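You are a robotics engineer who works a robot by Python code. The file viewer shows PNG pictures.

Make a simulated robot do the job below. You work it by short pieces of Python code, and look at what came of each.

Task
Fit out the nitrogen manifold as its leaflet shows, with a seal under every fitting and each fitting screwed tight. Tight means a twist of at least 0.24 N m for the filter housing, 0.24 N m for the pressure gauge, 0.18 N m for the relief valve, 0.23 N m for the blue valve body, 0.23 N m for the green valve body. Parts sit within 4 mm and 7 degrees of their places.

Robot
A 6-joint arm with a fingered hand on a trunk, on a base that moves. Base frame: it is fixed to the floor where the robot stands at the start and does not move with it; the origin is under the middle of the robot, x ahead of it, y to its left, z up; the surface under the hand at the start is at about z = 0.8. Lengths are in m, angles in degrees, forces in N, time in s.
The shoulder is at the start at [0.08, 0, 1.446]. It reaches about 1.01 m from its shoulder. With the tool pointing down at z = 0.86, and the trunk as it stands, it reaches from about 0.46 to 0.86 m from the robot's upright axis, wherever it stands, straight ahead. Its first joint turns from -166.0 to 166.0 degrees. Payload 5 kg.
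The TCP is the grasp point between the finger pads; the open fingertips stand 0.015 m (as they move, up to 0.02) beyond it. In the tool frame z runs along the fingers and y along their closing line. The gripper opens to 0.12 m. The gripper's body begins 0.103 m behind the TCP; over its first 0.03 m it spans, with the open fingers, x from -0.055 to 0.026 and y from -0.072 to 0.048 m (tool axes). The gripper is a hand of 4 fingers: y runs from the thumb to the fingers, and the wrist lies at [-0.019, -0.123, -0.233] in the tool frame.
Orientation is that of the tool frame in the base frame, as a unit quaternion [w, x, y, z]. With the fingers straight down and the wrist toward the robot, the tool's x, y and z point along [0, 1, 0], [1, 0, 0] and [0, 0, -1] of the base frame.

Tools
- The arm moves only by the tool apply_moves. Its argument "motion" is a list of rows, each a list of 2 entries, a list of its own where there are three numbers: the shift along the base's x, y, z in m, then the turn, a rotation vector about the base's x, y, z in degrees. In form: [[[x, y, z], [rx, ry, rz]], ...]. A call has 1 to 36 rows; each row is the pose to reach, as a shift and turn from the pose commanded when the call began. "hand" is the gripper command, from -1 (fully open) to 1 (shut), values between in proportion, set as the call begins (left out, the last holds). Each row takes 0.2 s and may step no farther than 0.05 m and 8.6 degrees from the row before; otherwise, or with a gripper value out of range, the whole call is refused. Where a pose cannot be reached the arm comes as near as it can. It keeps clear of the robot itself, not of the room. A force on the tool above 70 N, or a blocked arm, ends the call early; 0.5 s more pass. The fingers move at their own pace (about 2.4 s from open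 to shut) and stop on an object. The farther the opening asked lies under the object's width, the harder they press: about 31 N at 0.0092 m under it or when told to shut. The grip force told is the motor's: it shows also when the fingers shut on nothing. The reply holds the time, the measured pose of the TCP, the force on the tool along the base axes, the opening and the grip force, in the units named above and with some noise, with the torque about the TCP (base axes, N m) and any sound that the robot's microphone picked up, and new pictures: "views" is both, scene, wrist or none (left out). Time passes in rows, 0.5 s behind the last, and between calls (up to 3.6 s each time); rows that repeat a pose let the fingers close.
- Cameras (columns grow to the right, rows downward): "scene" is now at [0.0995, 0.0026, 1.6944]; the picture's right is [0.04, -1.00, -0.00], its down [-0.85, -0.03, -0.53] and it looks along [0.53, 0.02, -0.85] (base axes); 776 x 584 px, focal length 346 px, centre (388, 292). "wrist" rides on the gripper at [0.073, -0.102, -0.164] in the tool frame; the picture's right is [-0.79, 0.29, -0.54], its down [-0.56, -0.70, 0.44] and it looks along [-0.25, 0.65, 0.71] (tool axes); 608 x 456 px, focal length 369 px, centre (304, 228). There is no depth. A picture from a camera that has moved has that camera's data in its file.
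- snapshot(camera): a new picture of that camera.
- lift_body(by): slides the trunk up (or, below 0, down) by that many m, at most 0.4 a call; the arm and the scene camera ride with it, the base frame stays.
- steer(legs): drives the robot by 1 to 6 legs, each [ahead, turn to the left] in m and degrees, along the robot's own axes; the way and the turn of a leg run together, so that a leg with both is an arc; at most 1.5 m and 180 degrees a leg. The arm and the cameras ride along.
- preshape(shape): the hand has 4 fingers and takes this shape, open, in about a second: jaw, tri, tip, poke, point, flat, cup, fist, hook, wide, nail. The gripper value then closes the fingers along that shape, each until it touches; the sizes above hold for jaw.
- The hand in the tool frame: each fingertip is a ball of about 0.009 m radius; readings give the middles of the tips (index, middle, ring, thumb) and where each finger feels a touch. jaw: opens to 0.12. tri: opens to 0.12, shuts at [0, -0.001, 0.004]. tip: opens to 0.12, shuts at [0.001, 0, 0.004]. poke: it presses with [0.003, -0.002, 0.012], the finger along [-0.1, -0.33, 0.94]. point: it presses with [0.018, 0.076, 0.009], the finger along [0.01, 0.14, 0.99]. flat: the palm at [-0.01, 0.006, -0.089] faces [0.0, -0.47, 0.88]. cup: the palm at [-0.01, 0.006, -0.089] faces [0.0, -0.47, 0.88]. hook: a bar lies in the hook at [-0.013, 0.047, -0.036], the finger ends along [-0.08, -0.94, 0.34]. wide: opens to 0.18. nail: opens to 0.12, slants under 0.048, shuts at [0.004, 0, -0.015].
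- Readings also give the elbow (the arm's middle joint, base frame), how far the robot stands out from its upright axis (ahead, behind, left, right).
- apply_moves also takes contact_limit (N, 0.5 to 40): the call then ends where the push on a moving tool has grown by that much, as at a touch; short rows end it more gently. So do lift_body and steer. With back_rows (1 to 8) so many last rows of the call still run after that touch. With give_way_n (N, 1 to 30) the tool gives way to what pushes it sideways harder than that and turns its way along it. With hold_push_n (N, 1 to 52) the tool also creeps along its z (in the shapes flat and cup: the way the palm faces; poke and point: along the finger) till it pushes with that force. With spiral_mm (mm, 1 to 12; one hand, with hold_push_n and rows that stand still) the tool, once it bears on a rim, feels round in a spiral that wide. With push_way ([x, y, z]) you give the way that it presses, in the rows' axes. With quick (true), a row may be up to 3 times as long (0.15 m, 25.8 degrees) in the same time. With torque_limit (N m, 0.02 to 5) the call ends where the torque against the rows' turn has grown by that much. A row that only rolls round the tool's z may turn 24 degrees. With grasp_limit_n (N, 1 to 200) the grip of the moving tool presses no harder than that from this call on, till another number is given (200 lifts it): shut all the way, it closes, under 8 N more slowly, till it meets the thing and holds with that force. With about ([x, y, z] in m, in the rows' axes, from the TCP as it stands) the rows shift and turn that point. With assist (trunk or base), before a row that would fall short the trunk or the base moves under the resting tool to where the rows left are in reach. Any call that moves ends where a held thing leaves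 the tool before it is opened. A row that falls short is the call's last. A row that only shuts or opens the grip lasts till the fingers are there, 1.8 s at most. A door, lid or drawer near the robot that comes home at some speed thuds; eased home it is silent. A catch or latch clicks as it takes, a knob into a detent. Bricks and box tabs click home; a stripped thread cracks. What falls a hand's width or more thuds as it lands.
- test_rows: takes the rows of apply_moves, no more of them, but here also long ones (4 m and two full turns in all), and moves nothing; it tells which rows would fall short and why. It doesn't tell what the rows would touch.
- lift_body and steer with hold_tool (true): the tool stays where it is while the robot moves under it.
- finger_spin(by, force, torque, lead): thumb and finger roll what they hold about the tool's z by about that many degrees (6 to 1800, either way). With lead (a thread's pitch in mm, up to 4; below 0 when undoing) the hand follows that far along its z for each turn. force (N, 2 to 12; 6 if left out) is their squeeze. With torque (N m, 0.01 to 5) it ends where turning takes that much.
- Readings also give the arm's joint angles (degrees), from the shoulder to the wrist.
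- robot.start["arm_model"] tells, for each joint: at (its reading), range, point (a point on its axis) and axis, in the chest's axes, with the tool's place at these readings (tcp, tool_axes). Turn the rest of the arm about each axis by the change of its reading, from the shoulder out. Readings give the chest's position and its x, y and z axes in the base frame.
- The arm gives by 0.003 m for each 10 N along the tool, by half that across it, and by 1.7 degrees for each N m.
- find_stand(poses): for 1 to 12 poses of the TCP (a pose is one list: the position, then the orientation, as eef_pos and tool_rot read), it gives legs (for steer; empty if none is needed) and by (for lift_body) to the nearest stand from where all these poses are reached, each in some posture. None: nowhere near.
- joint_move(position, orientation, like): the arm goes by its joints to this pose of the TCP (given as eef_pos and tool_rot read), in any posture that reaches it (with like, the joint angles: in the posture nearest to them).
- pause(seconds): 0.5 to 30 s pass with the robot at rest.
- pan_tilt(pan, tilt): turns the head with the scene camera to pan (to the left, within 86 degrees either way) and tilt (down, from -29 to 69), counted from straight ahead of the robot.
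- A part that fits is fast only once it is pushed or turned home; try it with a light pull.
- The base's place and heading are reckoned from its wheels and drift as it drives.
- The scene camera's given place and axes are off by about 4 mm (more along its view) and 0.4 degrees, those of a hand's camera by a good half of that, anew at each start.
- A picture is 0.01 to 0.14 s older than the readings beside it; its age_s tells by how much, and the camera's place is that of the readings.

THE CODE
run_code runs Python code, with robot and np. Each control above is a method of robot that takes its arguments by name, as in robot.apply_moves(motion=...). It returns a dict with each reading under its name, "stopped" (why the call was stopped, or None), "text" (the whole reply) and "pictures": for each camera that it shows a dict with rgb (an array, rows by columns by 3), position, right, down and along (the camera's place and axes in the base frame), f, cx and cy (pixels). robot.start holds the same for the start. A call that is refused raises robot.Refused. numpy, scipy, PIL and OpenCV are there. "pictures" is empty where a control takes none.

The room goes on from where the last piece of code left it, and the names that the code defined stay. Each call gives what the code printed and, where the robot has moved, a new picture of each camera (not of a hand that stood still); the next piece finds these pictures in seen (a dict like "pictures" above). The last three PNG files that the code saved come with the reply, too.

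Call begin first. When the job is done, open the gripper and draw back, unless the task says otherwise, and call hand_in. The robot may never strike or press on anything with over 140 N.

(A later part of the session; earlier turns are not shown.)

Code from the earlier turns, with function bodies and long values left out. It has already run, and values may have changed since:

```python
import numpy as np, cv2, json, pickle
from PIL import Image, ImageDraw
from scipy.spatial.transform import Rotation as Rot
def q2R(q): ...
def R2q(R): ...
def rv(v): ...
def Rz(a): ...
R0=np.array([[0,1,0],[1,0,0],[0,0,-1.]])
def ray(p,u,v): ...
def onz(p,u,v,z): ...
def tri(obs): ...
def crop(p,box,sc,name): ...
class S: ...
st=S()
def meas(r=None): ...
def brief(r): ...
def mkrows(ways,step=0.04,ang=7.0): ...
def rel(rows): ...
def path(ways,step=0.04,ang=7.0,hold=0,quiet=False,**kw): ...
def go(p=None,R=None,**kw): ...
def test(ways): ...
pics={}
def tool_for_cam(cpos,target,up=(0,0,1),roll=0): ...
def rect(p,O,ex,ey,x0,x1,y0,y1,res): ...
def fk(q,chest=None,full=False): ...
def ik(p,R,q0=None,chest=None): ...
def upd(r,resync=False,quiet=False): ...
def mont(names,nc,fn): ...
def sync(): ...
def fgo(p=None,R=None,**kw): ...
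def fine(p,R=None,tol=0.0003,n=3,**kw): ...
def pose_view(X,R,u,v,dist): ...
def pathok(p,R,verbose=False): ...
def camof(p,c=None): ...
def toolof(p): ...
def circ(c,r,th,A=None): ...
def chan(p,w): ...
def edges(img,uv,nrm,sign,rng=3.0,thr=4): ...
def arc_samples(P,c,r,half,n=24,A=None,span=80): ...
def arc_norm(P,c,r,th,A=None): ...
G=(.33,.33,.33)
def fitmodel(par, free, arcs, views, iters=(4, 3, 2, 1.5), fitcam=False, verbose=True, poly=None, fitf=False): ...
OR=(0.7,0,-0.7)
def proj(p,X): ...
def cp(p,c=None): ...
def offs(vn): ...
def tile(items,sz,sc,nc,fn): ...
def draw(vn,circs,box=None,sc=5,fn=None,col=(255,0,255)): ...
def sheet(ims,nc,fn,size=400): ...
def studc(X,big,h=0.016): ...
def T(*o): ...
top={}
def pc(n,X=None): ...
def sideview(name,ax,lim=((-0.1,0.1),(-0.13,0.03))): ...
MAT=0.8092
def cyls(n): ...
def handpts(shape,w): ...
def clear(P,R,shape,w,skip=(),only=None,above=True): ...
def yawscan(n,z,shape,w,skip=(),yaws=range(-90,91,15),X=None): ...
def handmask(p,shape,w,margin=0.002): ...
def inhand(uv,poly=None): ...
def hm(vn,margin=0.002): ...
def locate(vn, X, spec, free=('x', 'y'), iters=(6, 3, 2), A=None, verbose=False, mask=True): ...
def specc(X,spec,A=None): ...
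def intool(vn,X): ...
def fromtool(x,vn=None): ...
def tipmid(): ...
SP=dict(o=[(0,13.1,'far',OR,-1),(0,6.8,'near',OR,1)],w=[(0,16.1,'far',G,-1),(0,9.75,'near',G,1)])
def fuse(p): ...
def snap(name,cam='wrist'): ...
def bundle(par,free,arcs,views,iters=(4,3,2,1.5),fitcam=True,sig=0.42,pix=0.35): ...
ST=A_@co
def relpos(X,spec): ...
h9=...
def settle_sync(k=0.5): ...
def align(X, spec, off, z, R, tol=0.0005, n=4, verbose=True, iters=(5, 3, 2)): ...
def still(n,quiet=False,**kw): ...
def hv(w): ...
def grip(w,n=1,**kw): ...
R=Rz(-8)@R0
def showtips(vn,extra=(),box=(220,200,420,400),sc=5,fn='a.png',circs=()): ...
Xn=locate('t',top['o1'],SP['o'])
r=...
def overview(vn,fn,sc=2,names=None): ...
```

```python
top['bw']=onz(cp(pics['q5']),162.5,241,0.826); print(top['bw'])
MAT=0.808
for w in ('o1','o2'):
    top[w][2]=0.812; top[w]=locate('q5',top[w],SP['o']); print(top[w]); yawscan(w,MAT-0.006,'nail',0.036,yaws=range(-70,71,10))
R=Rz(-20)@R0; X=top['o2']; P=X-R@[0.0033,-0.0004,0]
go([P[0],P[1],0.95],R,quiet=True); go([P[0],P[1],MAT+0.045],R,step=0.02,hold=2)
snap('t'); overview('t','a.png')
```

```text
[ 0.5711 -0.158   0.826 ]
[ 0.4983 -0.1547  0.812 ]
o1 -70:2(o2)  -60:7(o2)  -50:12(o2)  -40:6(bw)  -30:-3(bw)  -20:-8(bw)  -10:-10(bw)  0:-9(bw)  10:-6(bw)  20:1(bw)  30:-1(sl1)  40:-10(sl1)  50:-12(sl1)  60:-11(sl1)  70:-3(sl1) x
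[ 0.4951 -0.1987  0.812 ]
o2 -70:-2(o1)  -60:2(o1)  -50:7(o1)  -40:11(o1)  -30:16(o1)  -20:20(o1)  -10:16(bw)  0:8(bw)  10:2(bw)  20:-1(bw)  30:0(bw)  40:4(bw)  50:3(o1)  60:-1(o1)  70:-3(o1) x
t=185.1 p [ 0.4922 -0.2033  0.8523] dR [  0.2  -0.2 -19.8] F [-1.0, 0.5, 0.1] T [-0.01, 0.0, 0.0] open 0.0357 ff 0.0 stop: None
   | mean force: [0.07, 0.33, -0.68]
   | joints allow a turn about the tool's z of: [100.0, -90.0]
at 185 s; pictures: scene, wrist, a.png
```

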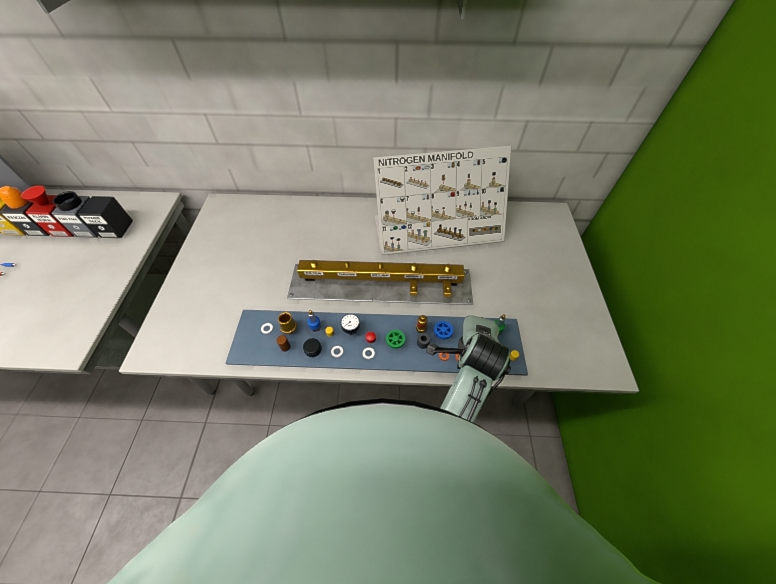

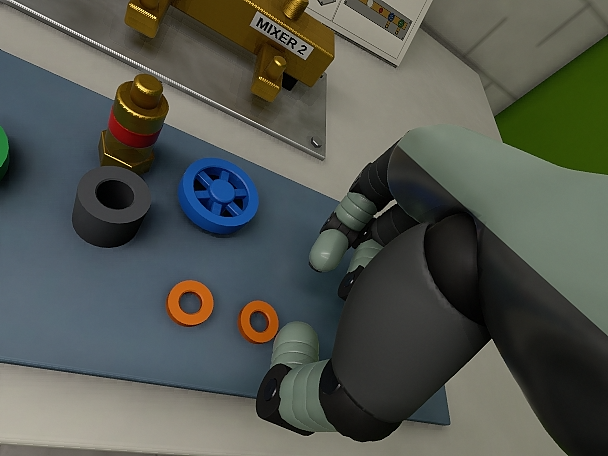

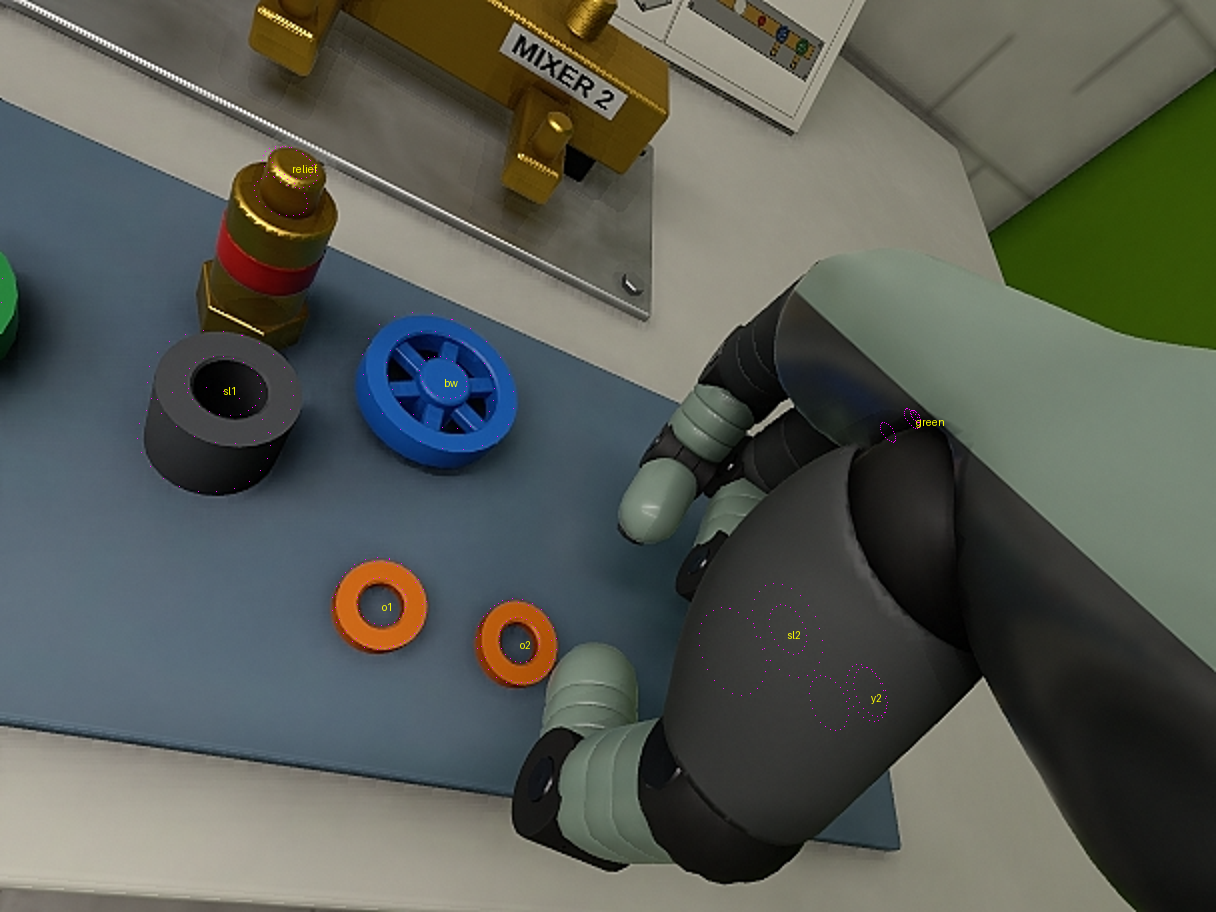

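```python
print(onz(cp(pics['t']),200,385,MAT))
go([st.p[0],st.p[1],MAT+0.006],R,step=0.006,hold=2,contact_limit=3)
Xn=align(top['o2'],SP['o'],[0.0031,-0.0004,0],MAT+0.004,R,tol=0.0008,n=3)
r=still(10,hold_push_n=3); print(r['fingertips'])
snap('t'); Xn=locate('t',top['o2'],SP['o']); print(intool('t',Xn),toolof(pics['t'])[0]); showtips('t',circs=specc(Xn,SP['o']))
```

```text
[ 0.4552 -0.1683  0.808 ]
t=187.2 p [ 0.4926 -0.2039  0.8114] dR [  0.1  -0.2 -19.8] F [0.4, -0.1, 0.0] T [-0.02, -0.04, 0.0] open 0.0357 ff 0.0 stop: None
   | mean force: [-0.39, -0.5, -0.32]
   | joints allow a turn about the tool's z of: [110.0, -110.0]
  align 0 seen-model [-0.7 -0.8  0. ] err [1.1 1.4 0.1] [ 0.05  0.3  -0.12]
  align 1 seen-model [-0.6 -1.2  0. ] err [ 1.2 -0.7 -1. ] [-0.03  0.23 -0.24]
  align 2 seen-model [0.6 0.  0. ] err [-0.5 -0.5 -0.6] [-0.04  0.18 -0.17]
t=190.8 p [ 0.4961 -0.2022  0.8014] dR [  0.   -0.5 -19.8] F [1.0, 0.6, 4.9] T [0.01, -0.1, 0.03] open 0.0359 ff 0.0 stop: None
   | mean force: [-0.19, -0.09, 0.09]
   | touch: [[0.0077, 0.0225, -0.0063], -, -, -]
   | joints allow a turn about the tool's z of: [120.0, -120.0]
[[0.0033, 0.0269, -0.0155], [-0.0125, -0.0029, -0.0563], [-0.0329, -0.0082, -0.0654], [0.0025, -0.0281, -0.0155]]
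[ 0.0033 -0.0022 -0.0108] [ 0.496  -0.2025  0.8012]
at 191 s; pictures: scene, wrist, a.png
```

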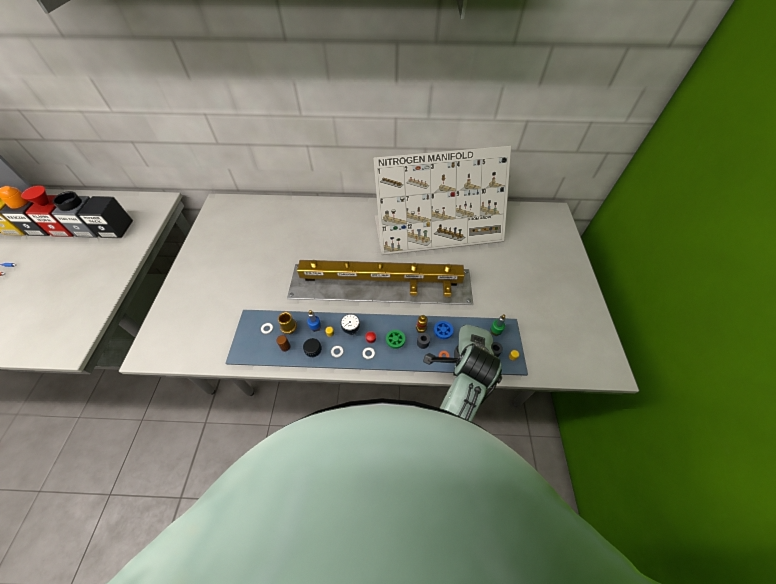

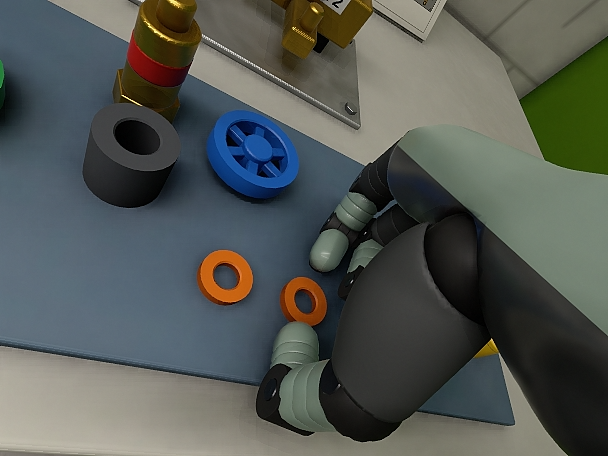

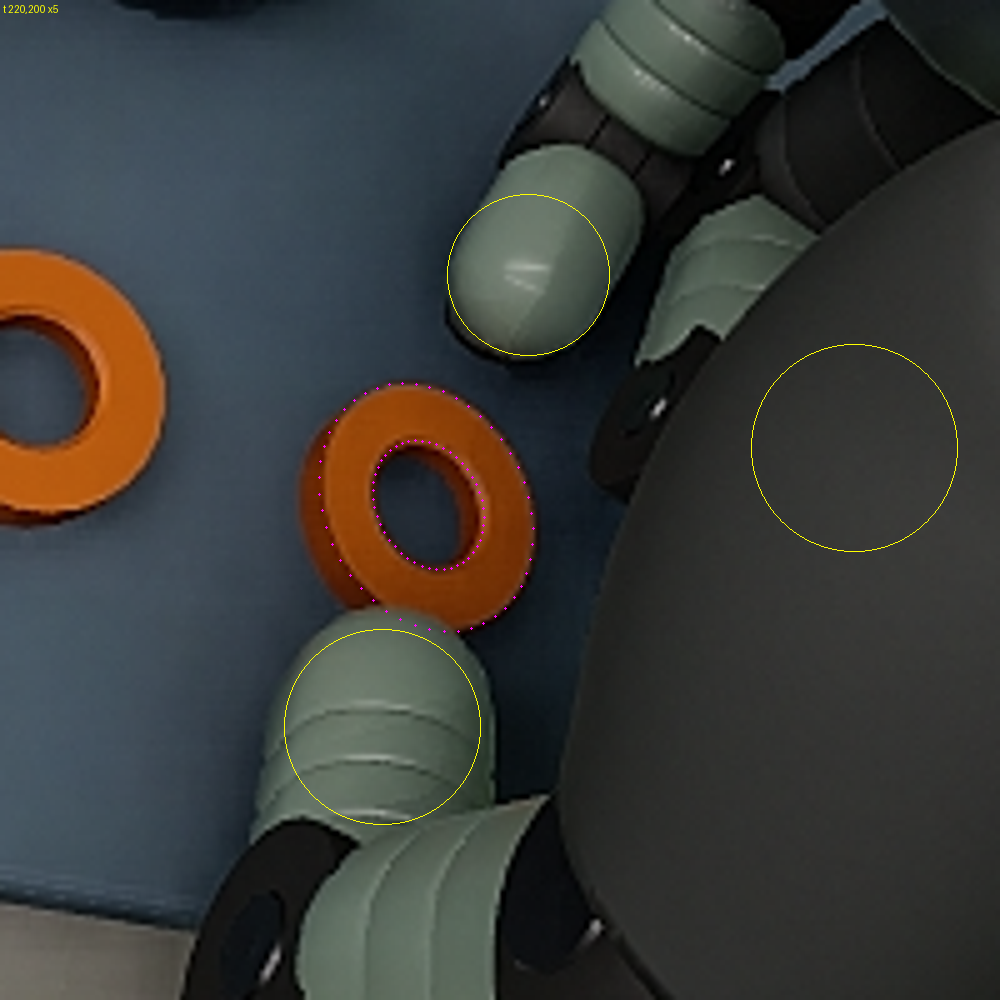

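```python
MAT=0.8076
r=still(8,hand=1.0,grasp_limit_n=5,hold_push_n=3); print(r['fingertips'])
snap('g'); 
r=go(st.p+[0,0,0.032],step=0.008,hold=2); print(r['fingertips'])
snap('t'); 
Xg=locate('g',top['o2'],SP['o']); xt=intool('g',Xg); print(xt)
Xh,A=locate('t',fromtool(xt,'t'),SP['o']+[(4,13.1,'near',OR,-1)],free=('x','y','z','a','b'),verbose=True); print(intool('t',Xh),A[:,2])
showtips('t',circs=specc(Xh,SP['o'],A))
```

```text
t=193.2 p [ 0.4957 -0.2023  0.8014] dR [  0.2  -0.2 -19.8] F [-0.2, -0.5, 2.7] T [-0.01, -0.03, -0.02] open 0.0188 ff 4.9 stop: None
   | mean force: [0.01, -0.22, 2.74]
   | touch: [[0.0043, 0.0113, -0.0105], -, -, [0.0022, -0.0134, -0.0092]]
   | joints allow a turn about the tool's z of: [120.0, -120.0]
[[0.0047, 0.0171, -0.0155], [-0.0115, -0.0027, -0.0669], [-0.033, -0.0071, -0.0761], [0.0023, -0.0216, -0.0174]]
t=194.5 p [ 0.4942 -0.2019  0.8327] dR [  0.   -0.2 -19.8] F [0.2, -0.1, 0.8] T [0.01, 0.0, -0.03] open 0.0183 ff 4.6 stop: None
   | mean force: [0.02, -0.25, 0.71]
   | touch: [[0.0004, 0.0108, -0.0073], -, -, [-0.0009, -0.0132, -0.0073]]
   | joints allow a turn about the tool's z of: [110.0, -100.0]
[[0.0047, 0.0171, -0.0155], [-0.0115, -0.0027, -0.0669], [-0.033, -0.0071, -0.0761], [0.0023, -0.0216, -0.0174]]
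[ 0.0034 -0.0014 -0.0106]
n 36 med res 0.087 {'x': '494.9(0.61)', 'y': '-198.8(0.73)', 'z': '839.7(1.22)', 'a': '-11.9(1.45)', 'b': '2.6(2.38)'}
{'t': 0.09}
[ 0.0032 -0.0003 -0.0069] [0.0449 0.2063 0.9775]
at 195 s; pictures: scene, wrist, a.png
```

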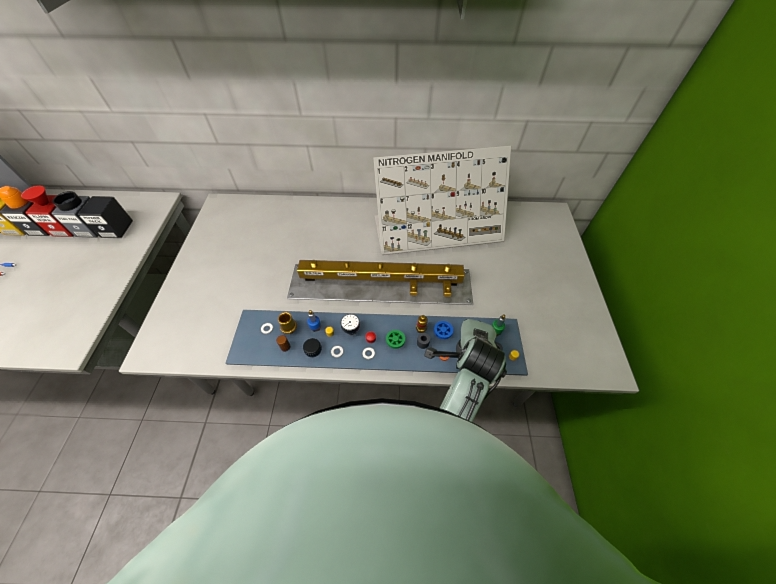

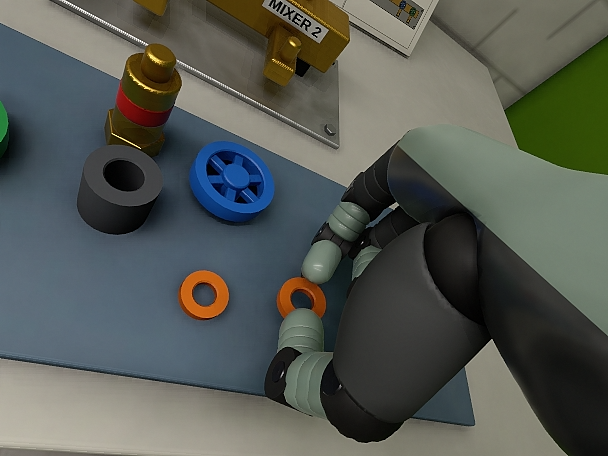

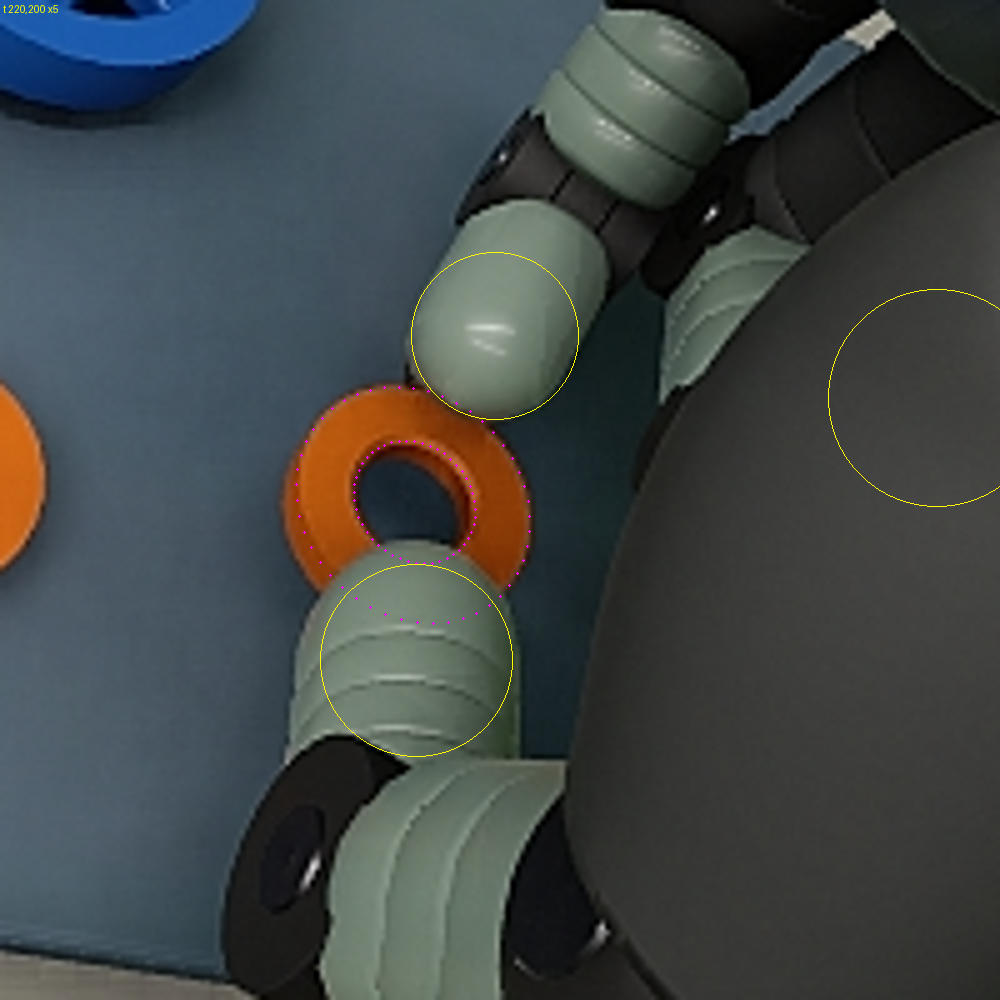

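```python
h10='''
def level(n_tool,yaw):
    R=Rz(yaw)@R0; n=R@n_tool; ax=np.cross(n,[0,0,1]); s=np.linalg.norm(ax)
    return R if s<1e-9 else rv(ax/s*np.degrees(np.arcsin(s)))@R
def studspec(big):
    r=9.0 if big else 6.0
    return [(0,r-1.5,'all',G,0),(16,r,'near',G,0)]
def heldfit(vn,xt,spec,yfix=None,nt=None,verbose=True,free=('x','y','z','a','b')):
    Pt,Rt=toolof(pics[vn]); A0=Rt@np.diag([1,-1,-1.]) if nt is None else None
    if nt is not None:
        n=Rt@nt; ax=np.cross([0,0,1],n); s=np.linalg.norm(ax); A0=rv(ax/max(s,1e-9)*np.degrees(np.arcsin(s)))
    o=locate(vn,fromtool(xt,vn),spec,free=free,A=A0,verbose=verbose)
    Xh,A=o if 'a' in free else (o,A0)
    x=intool(vn,Xh); n=Rt.T@A[:,2]
    if yfix is not None:
        c=intool(vn,cp(pics[vn])['position']); x2=c+(x-c)*(yfix-c[1])/(x[1]-c[1])
        if verbose: print('raw',x,'on y',x2)
        x=x2
    return x,n,Xh,A
'''
open('h10.py','w').write(h10); exec(h10)
SP['oh']=SP['o']+[(4,13.1,'near',OR,-1)]
xt,nt,Xh,A=heldfit('t',[0.0032,-0.0003,-0.0069],SP['oh'],yfix=-0.0014,nt=toolof(pics['t'])[1].T@A[:,2]); print(xt,nt)
R=level(nt,-10); tgt=ST[2]
go(st.p+[0,0,0.11],step=0.02,quiet=True)
P=tgt+[0,0,0.03]-R@xt
go([P[0],P[1],0.95],R,step=0.025,ang=4,quiet=True); go(P,R,step=0.01,hold=3)
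snap('t'); xt2,nt2,Xh,A=heldfit('t',xt,SP['oh'],yfix=-0.0014,nt=nt); print(xt2,nt2,A[:,2])
Xs=locate('t',tgt,studspec(False),iters=(3,2),verbose=True); print(Xs-tgt)
showtips('t',circs=specc(Xh,SP['o'],A)+specc(Xs,studspec(False)))
```

```text
n 37 med res 0.054 {'x': '494.9(0.56)', 'y': '-198.8(0.68)', 'z': '839.7(1.14)', 'a': '0.1(1.38)', 'b': '0.1(2.32)'}
{'t': 0.05}
raw [ 0.0032 -0.0003 -0.0069] on y [ 0.004  -0.0014 -0.0086]
[ 0.004  -0.0014 -0.0086] [ 0.21   -0.0228 -0.9774]
t=201.3 p [0.7612 0.0132 0.8985] dR [ 12.1   0.2 -10.2] F [-0.3, 0.3, -0.7] T [-0.01, 0.03, 0.0] open 0.0177 ff 4.7 stop: None
   | mean force: [0.13, -0.14, -0.01]
   | touch: [[0.0009, 0.0107, -0.0069], -, -, [-0.0002, -0.0141, -0.0065]]
   | joints allow a turn about the tool's z of: [90.0, -80.0]
n 36 med res 0.081 {'x': '762.1(0.73)', 'y': '15.8(0.34)', 'z': '904.7(1.30)', 'a': '-4.4(1.87)', 'b': '0.8(2.40)'}
{'t': 0.08}
raw [ 0.0034  0.0004 -0.0052] on y [ 0.0047 -0.0014 -0.0081]
[ 0.0047 -0.0014 -0.0081] [ 0.2856 -0.0217 -0.9581] [0.0134 0.0796 0.9967]
n 24 med res 0.52 {'x': '761.2(0.31)', 'y': '15.9(0.16)'}
{'t': 0.52}
[-0.0011 -0.0005  0.    ]
at 201 s; pictures: scene, wrist, a.png
```

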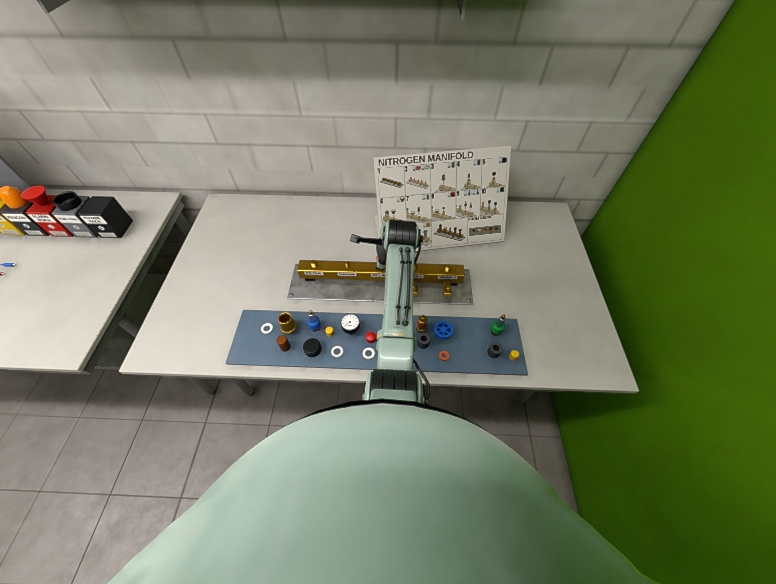

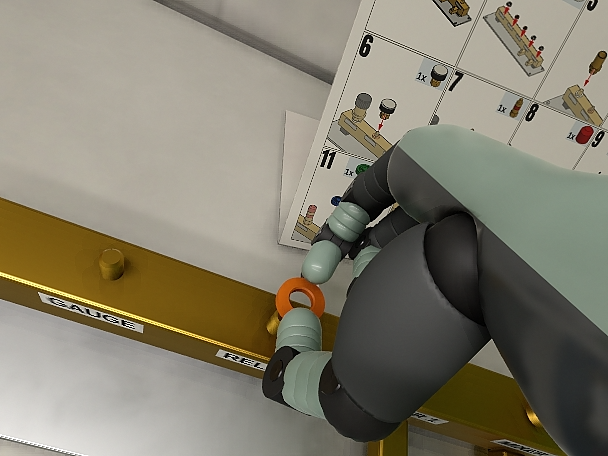

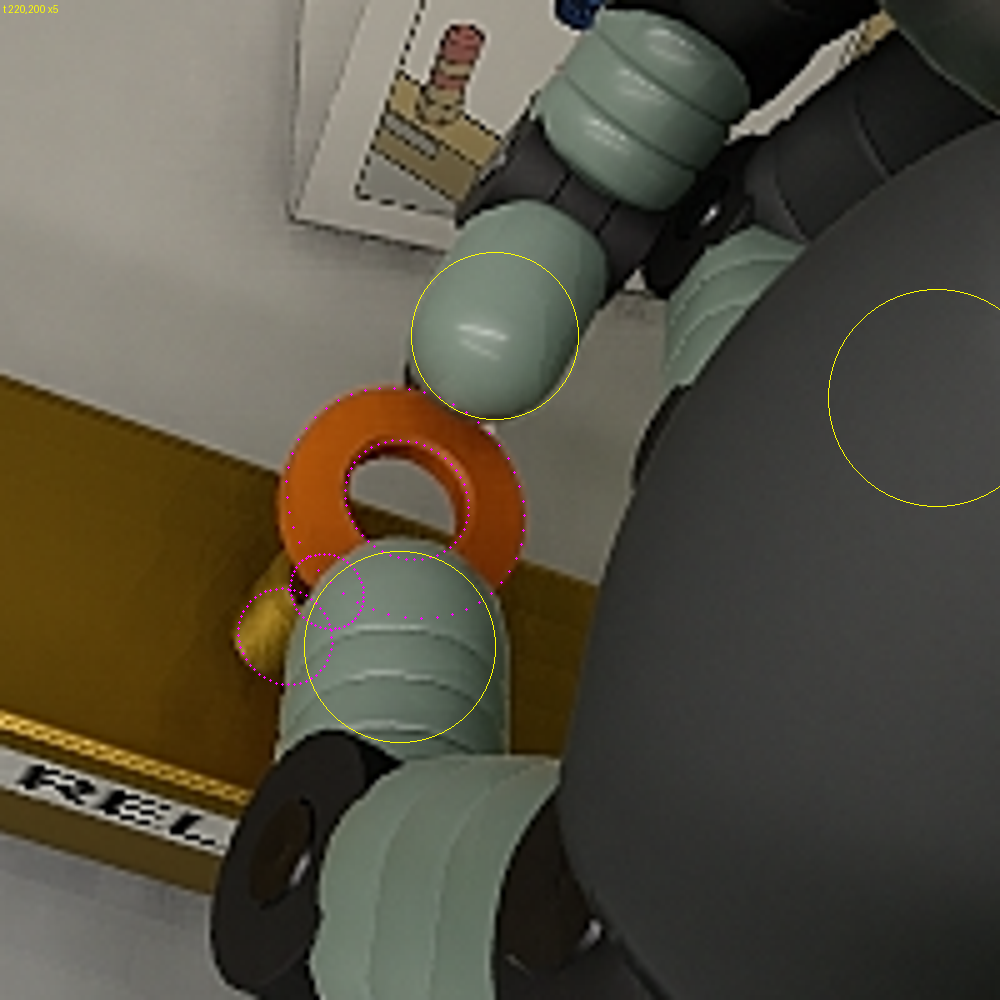

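```python
def studoff(vn,idx,verbose=False):
    out=[]
    for i in idx:
        try: out.append(locate(vn,ST[i],studspec(i in (0,3,4)),iters=(3,2,1.5),verbose=verbose)-ST[i])
        except Exception as e: pass
    return np.array(out)
def over(Xt,xt,R,tol=0.0006,n=3,idx=None,wv=0.5):
    # put tool point xt at world Xt
    for i in range(n+1):
        p=snap('t'); Pt,Rt=toolof(p); o=np.zeros(3)
        if idx:
            oo=studoff('t',idx)
            if len(oo) and np.abs(oo.mean(0)).max()<0.0025: o=oo.mean(0)*wv
        e=Xt+o-(Pt+Rt@xt); er=Rot.from_matrix(R@Rt.T).as_rotvec(degrees=True)
        print('  over',i,'vis',(o/wv*1000).round(1),'err',(e*1000).round(1),er.round(2))
        if (np.linalg.norm(e[:2])<tol and abs(e[2])<0.0012 and np.abs(er).max()<0.7) or i==n: return e
        g=1.0 if np.linalg.norm(e)>0.002 else 0.7
        dR=rv(er*(0.8 if np.abs(er).max()>0.4 else 0))
        r=go(st.p+(e-(dR@Rt@xt-Rt@xt))*g,dR@st.R,hold=2,quiet=True)
        if r['stopped']: return None
xt,nt=xt2,nt2
R=level(nt,-10)
go(tgt+[0,0,0.012]-R@xt,R,step=0.006,hold=2,quiet=True)
over(tgt+[0,0,0.007],xt,R,idx=[1])
xt2,nt2,Xh,A=heldfit('t',xt,SP['oh'],yfix=-0.0014,nt=nt); print(xt2,nt2,A[:,2])
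showtips('t',circs=specc(Xh,SP['o'],A)+specc(tgt,studspec(False))+specc(ST[1],studspec(False)),box=(80,220,380,380))
```

```text
over 0 vis [0.6 0.2 0. ] err [ 0.5  1.1 -3.9] [ 0.17 -0.12 -0.01]
  over 1 vis [-0.3 -0.2  0. ] err [1.  0.3 0.2] [ 0.19 -0.18  0.08]
  over 2 vis [-0.3  0.1  0. ] err [-0.3 -1.2  1. ] [ 0.18 -0.2   0.07]
  over 3 vis [-0.5  0.4  0. ] err [ 0.1 -1.1 -0.5] [ 0.22 -0.07  0.07]
n 37 med res 0.06 {'x': '763.2(0.64)', 'y': '17.1(0.22)', 'z': '883.7(1.16)', 'a': '1.4(1.62)', 'b': '-0.9(2.05)'}
{'t': 0.06}
raw [ 0.0034  0.0001 -0.0056] on y [ 0.0045 -0.0014 -0.008 ]
[ 0.0045 -0.0014 -0.008 ] [ 0.259  -0.0332 -0.9653] [-0.0148 -0.0214  0.9997]
at 205 s; pictures: scene, wrist, a.png
```

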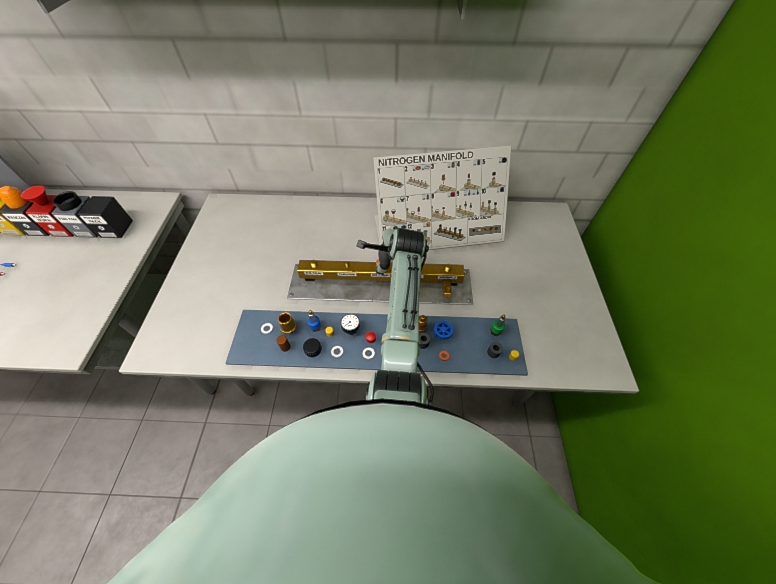

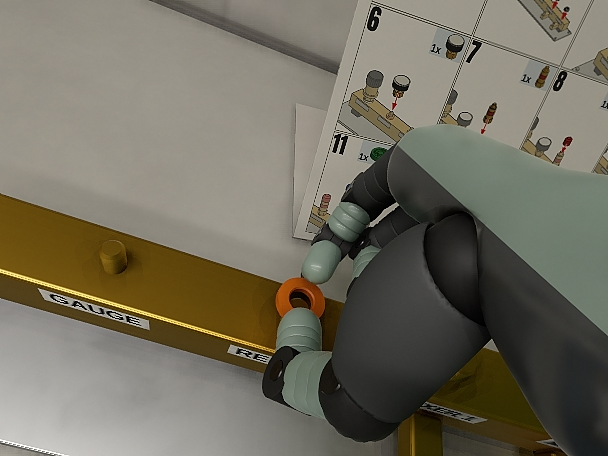

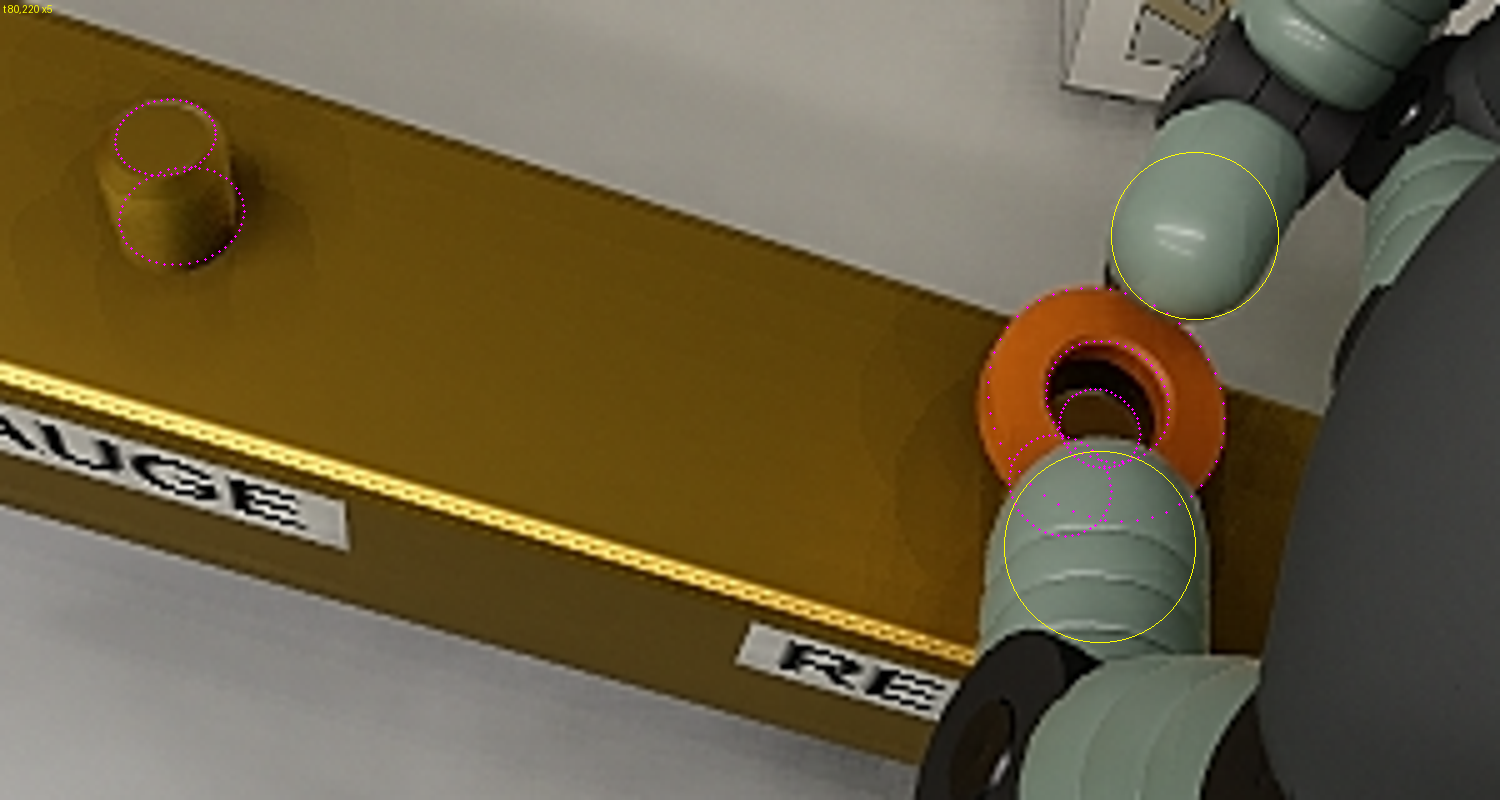

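```python
xt,nt=xt2,nt2
ims=[]
for k,d in enumerate(([0,-0.0007,-0.004],[0,0,-0.004],[0,0,-0.004])):
    r=go(st.p+d,step=0.001,hold=1,contact_limit=2.0)
    snap('t'); Pt,Rt=toolof(pics['t']); print((Pt+Rt@xt-tgt)*1000)
    ims.append(draw('t',specc(Pt+Rt@xt,SP['o'],None)[1:]+specc(tgt,studspec(False))[:1],box=(260,260,340,340),sc=6))
    if r['stopped']: break
sheet(ims,3,'a.png',480)
```

```text
t=205.9 p [0.7634 0.0141 0.8734] dR [16.5 -0.1 -9.9] F [-0.3, -0.6, 0.2] T [0.01, -0.02, -0.03] open 0.0177 ff 4.8 stop: None
   | touch: [[0.0007, 0.0096, -0.0081], -, -, [0.0, -0.0138, -0.0075]]
   | joints allow a turn about the tool's z of: [90.0, -70.0]
[0.0099 0.3637 3.513 ]
t=207.1 p [0.7632 0.0145 0.8693] dR [16.5  0.1 -9.9] F [0.4, 0.4, 0.1] T [0.04, 0.02, 0.01] open 0.0177 ff 5.1 stop: None
   | touch: [[0.0016, 0.0102, -0.0081], -, -, [-0.001, -0.0143, -0.0064]]
   | joints allow a turn about the tool's z of: [90.0, -70.0]
[ 0.0526  0.2177 -0.1477]
t=208.5 p [0.7629 0.0145 0.8653] dR [16.5  0.1 -9.9] F [-0.1, 1.1, 0.4] T [0.01, 0.01, -0.04] open 0.0174 ff 5.0 stop: None
   | touch: [[-0.0008, 0.0102, -0.0081], -, -, [-0.0004, -0.0141, -0.0071]]
   | joints allow a turn about the tool's z of: [90.0, -70.0]
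[-0.0317 -0.5961 -4.7917]
at 209 s; pictures: scene, wrist, a.png
```

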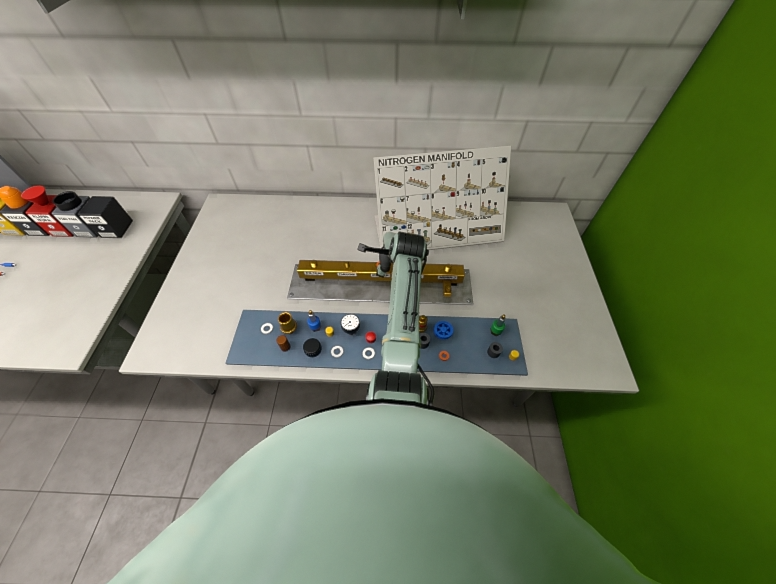

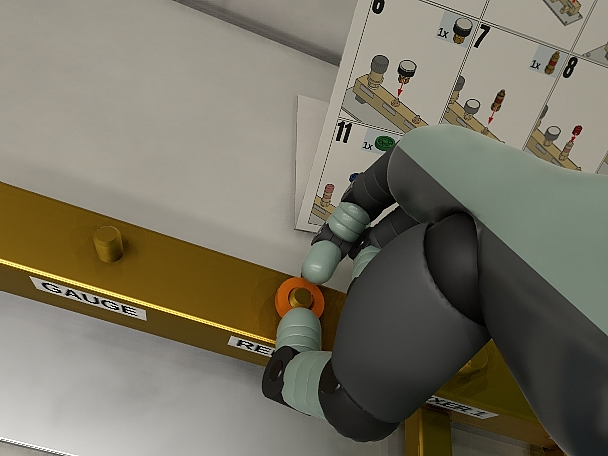

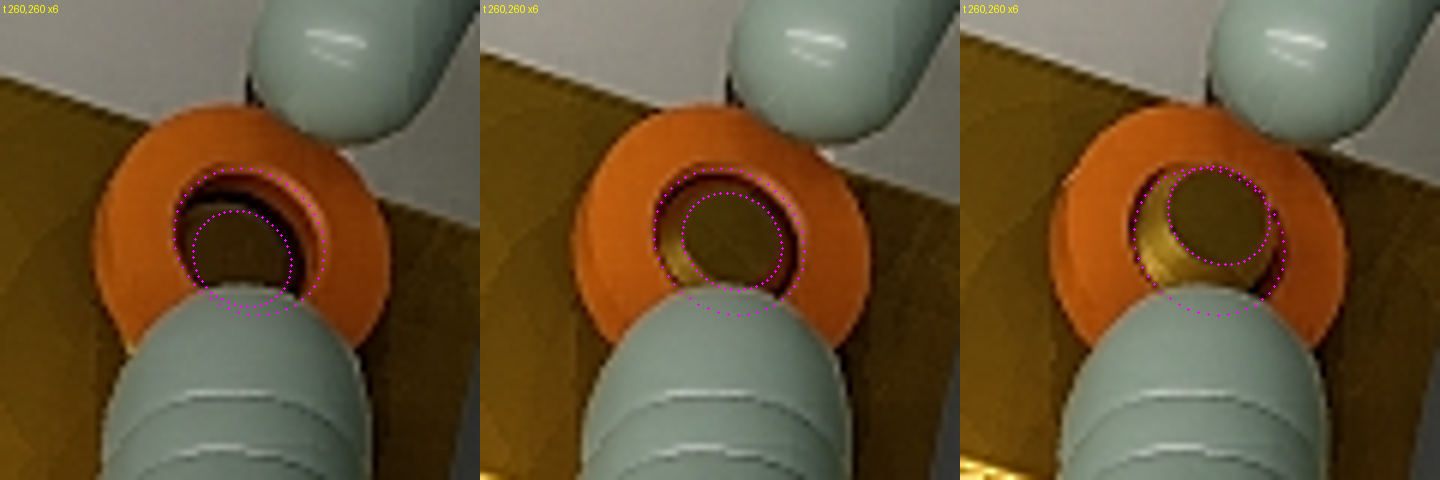

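```python
r=go(st.p+[0,0,-0.009],step=0.001,hold=1,contact_limit=2.0)
snap('t'); Pt,Rt=toolof(pics['t']); print((Pt+Rt@xt-tgt)*1000)
r=grip(0.036,3); brief(r)
go(st.p+[0,0,0.03],step=0.008,hold=1); go(st.p+[0,0,0.04],hold=2,quiet=True)
snap('t'); Xw=locate('t',tgt-[0,0,0.012],SP['oh'],free=('x','y','z','a','b'),verbose=True); print(Xw[0]-tgt,Xw[1][:,2])
draw('t',specc(Xw[0],SP['o']),box=(180,260,330,410),sc=6,fn='a.png')
```

```text
t=211.2 p [0.7641 0.0139 0.8576] dR [16.5  0.1 -9.9] F [0.1, -0.1, 0.5] T [-0.03, 0.02, 0.01] open 0.0174 ff 4.9 stop: stopped in row 10: the force on the tool changed by as much as was asked; the commanded pose now lies on the row's line, as far along as the tool got
   | touch: [[0.0001, 0.01, -0.0077], -, -, [0.0008, -0.0144, -0.0073]]
   | joints allow a turn about the tool's z of: [90.0, -60.0]
   | stopped in row 10: the force on the tool changed by as much as was asked; the commanded pose now lies on the row's line, as far along as the tool got
[  0.8346  -0.5337 -12.6632]
t=212.8 p [0.7642 0.014  0.8575] dR [16.5  0.1 -9.9] F [0.5, -0.3, 0.6] T [0.01, 0.0, 0.01] open 0.0356 ff 0.0 stop: None
   | mean force: [-0.04, -0.18, -0.05]
   | joints allow a turn about the tool's z of: [90.0, -60.0]
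t=214.0 p [0.7644 0.0128 0.8869] dR [ 16.5  -0.1 -10. ] F [0.0, -1.8, -0.1] T [0.02, 0.03, 0.04] open 0.0356 ff 0.0 stop: None
   | joints allow a turn about the tool's z of: [90.0, -70.0]
n 45 med res 0.097 {'x': '765.2(0.81)', 'y': '16.7(0.28)', 'z': '858.5(2.23)', 'a': '-6.8(2.93)', 'b': '-10.6(3.10)'}
{'t': 0.1}
[ 0.0029  0.0002 -0.0205] [-0.1829  0.118   0.976 ]
at 215 s; pictures: scene, wrist, a.png
```

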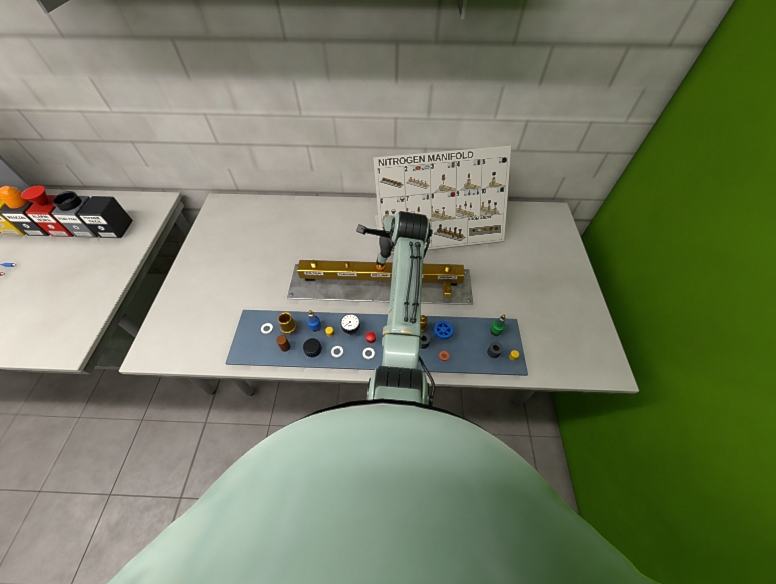

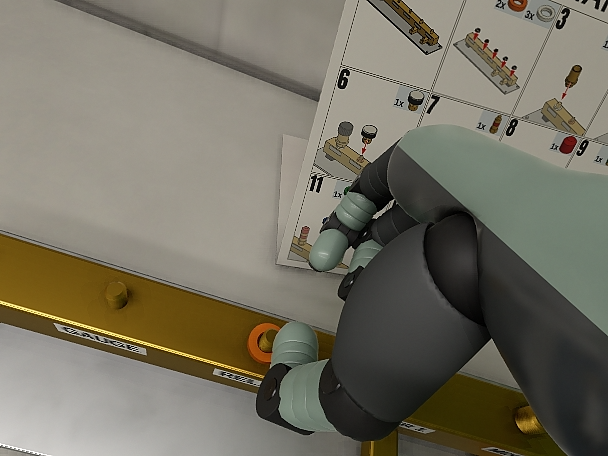

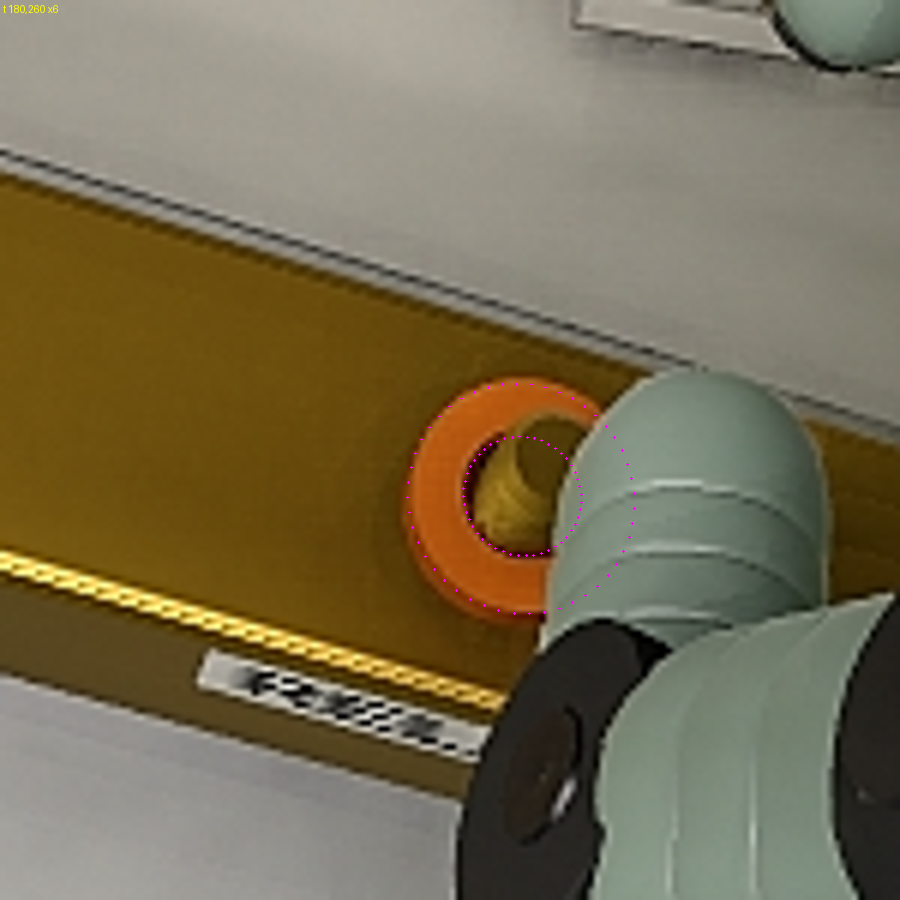

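```python
top['o2']=ST[2]-[0,0,0.012]
def hover(n,yaw,shape,w,z,off,zt=0.96,X=None):
    X=top[n] if X is None else X
    R=Rz(yaw)@R0; P=X-R@np.asarray(off)
    if st.p[2]<zt: go([st.p[0],st.p[1],zt],step=0.025,quiet=True)
    if st.last['shape']!=shape: upd(robot.preshape(shape=shape),quiet=True)
    grip(w,2)
    assert pathok0([([P[0],P[1],zt],R),([P[0],P[1],z],R)])
    r=go([P[0],P[1],zt],R,quiet=True)
    if not r['stopped']: r=go([P[0],P[1],z],R,step=0.02,hold=3)
    snap('t'); overview('t','a.png'); return R
def pathok0(ways):
    q=np.array(st.last['joint angles'])
    for pi,Ri in mkrows([(np.array(p,float),R) for p,R in ways],0.05,10):
        q,e=ik(pi,Ri,q)
        if e>1: print('IK fail',pi,q.round(0)); return False
    return True
yawscan('o1',MAT-0.006,'nail',0.036,yaws=range(-85,-35,5))
R=hover('o1',-58,'nail',0.036,MAT+0.05,[0.003,-0.0004,0],zt=0.94)
```

```text
o1 -85:10(sl1)  -80:15(sl1)  -75:20(sl1)  -70:24(sl1)  -65:26(bw)  -60:23(bw)  -55:19(bw)  -50:14(bw)  -45:10(bw)  -40:6(bw)
t=219.7 p [ 0.4953 -0.1566  0.8578] dR [ -0.2   0.  -58.1] F [0.6, -0.2, 0.1] T [-0.01, 0.03, 0.02] open 0.0356 ff 0.0 stop: None
   | mean force: [0.69, 0.13, -0.63]
   | joints allow a turn about the tool's z of: [50.0, -130.0]
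at 220 s; pictures: scene, wrist, a.png
```

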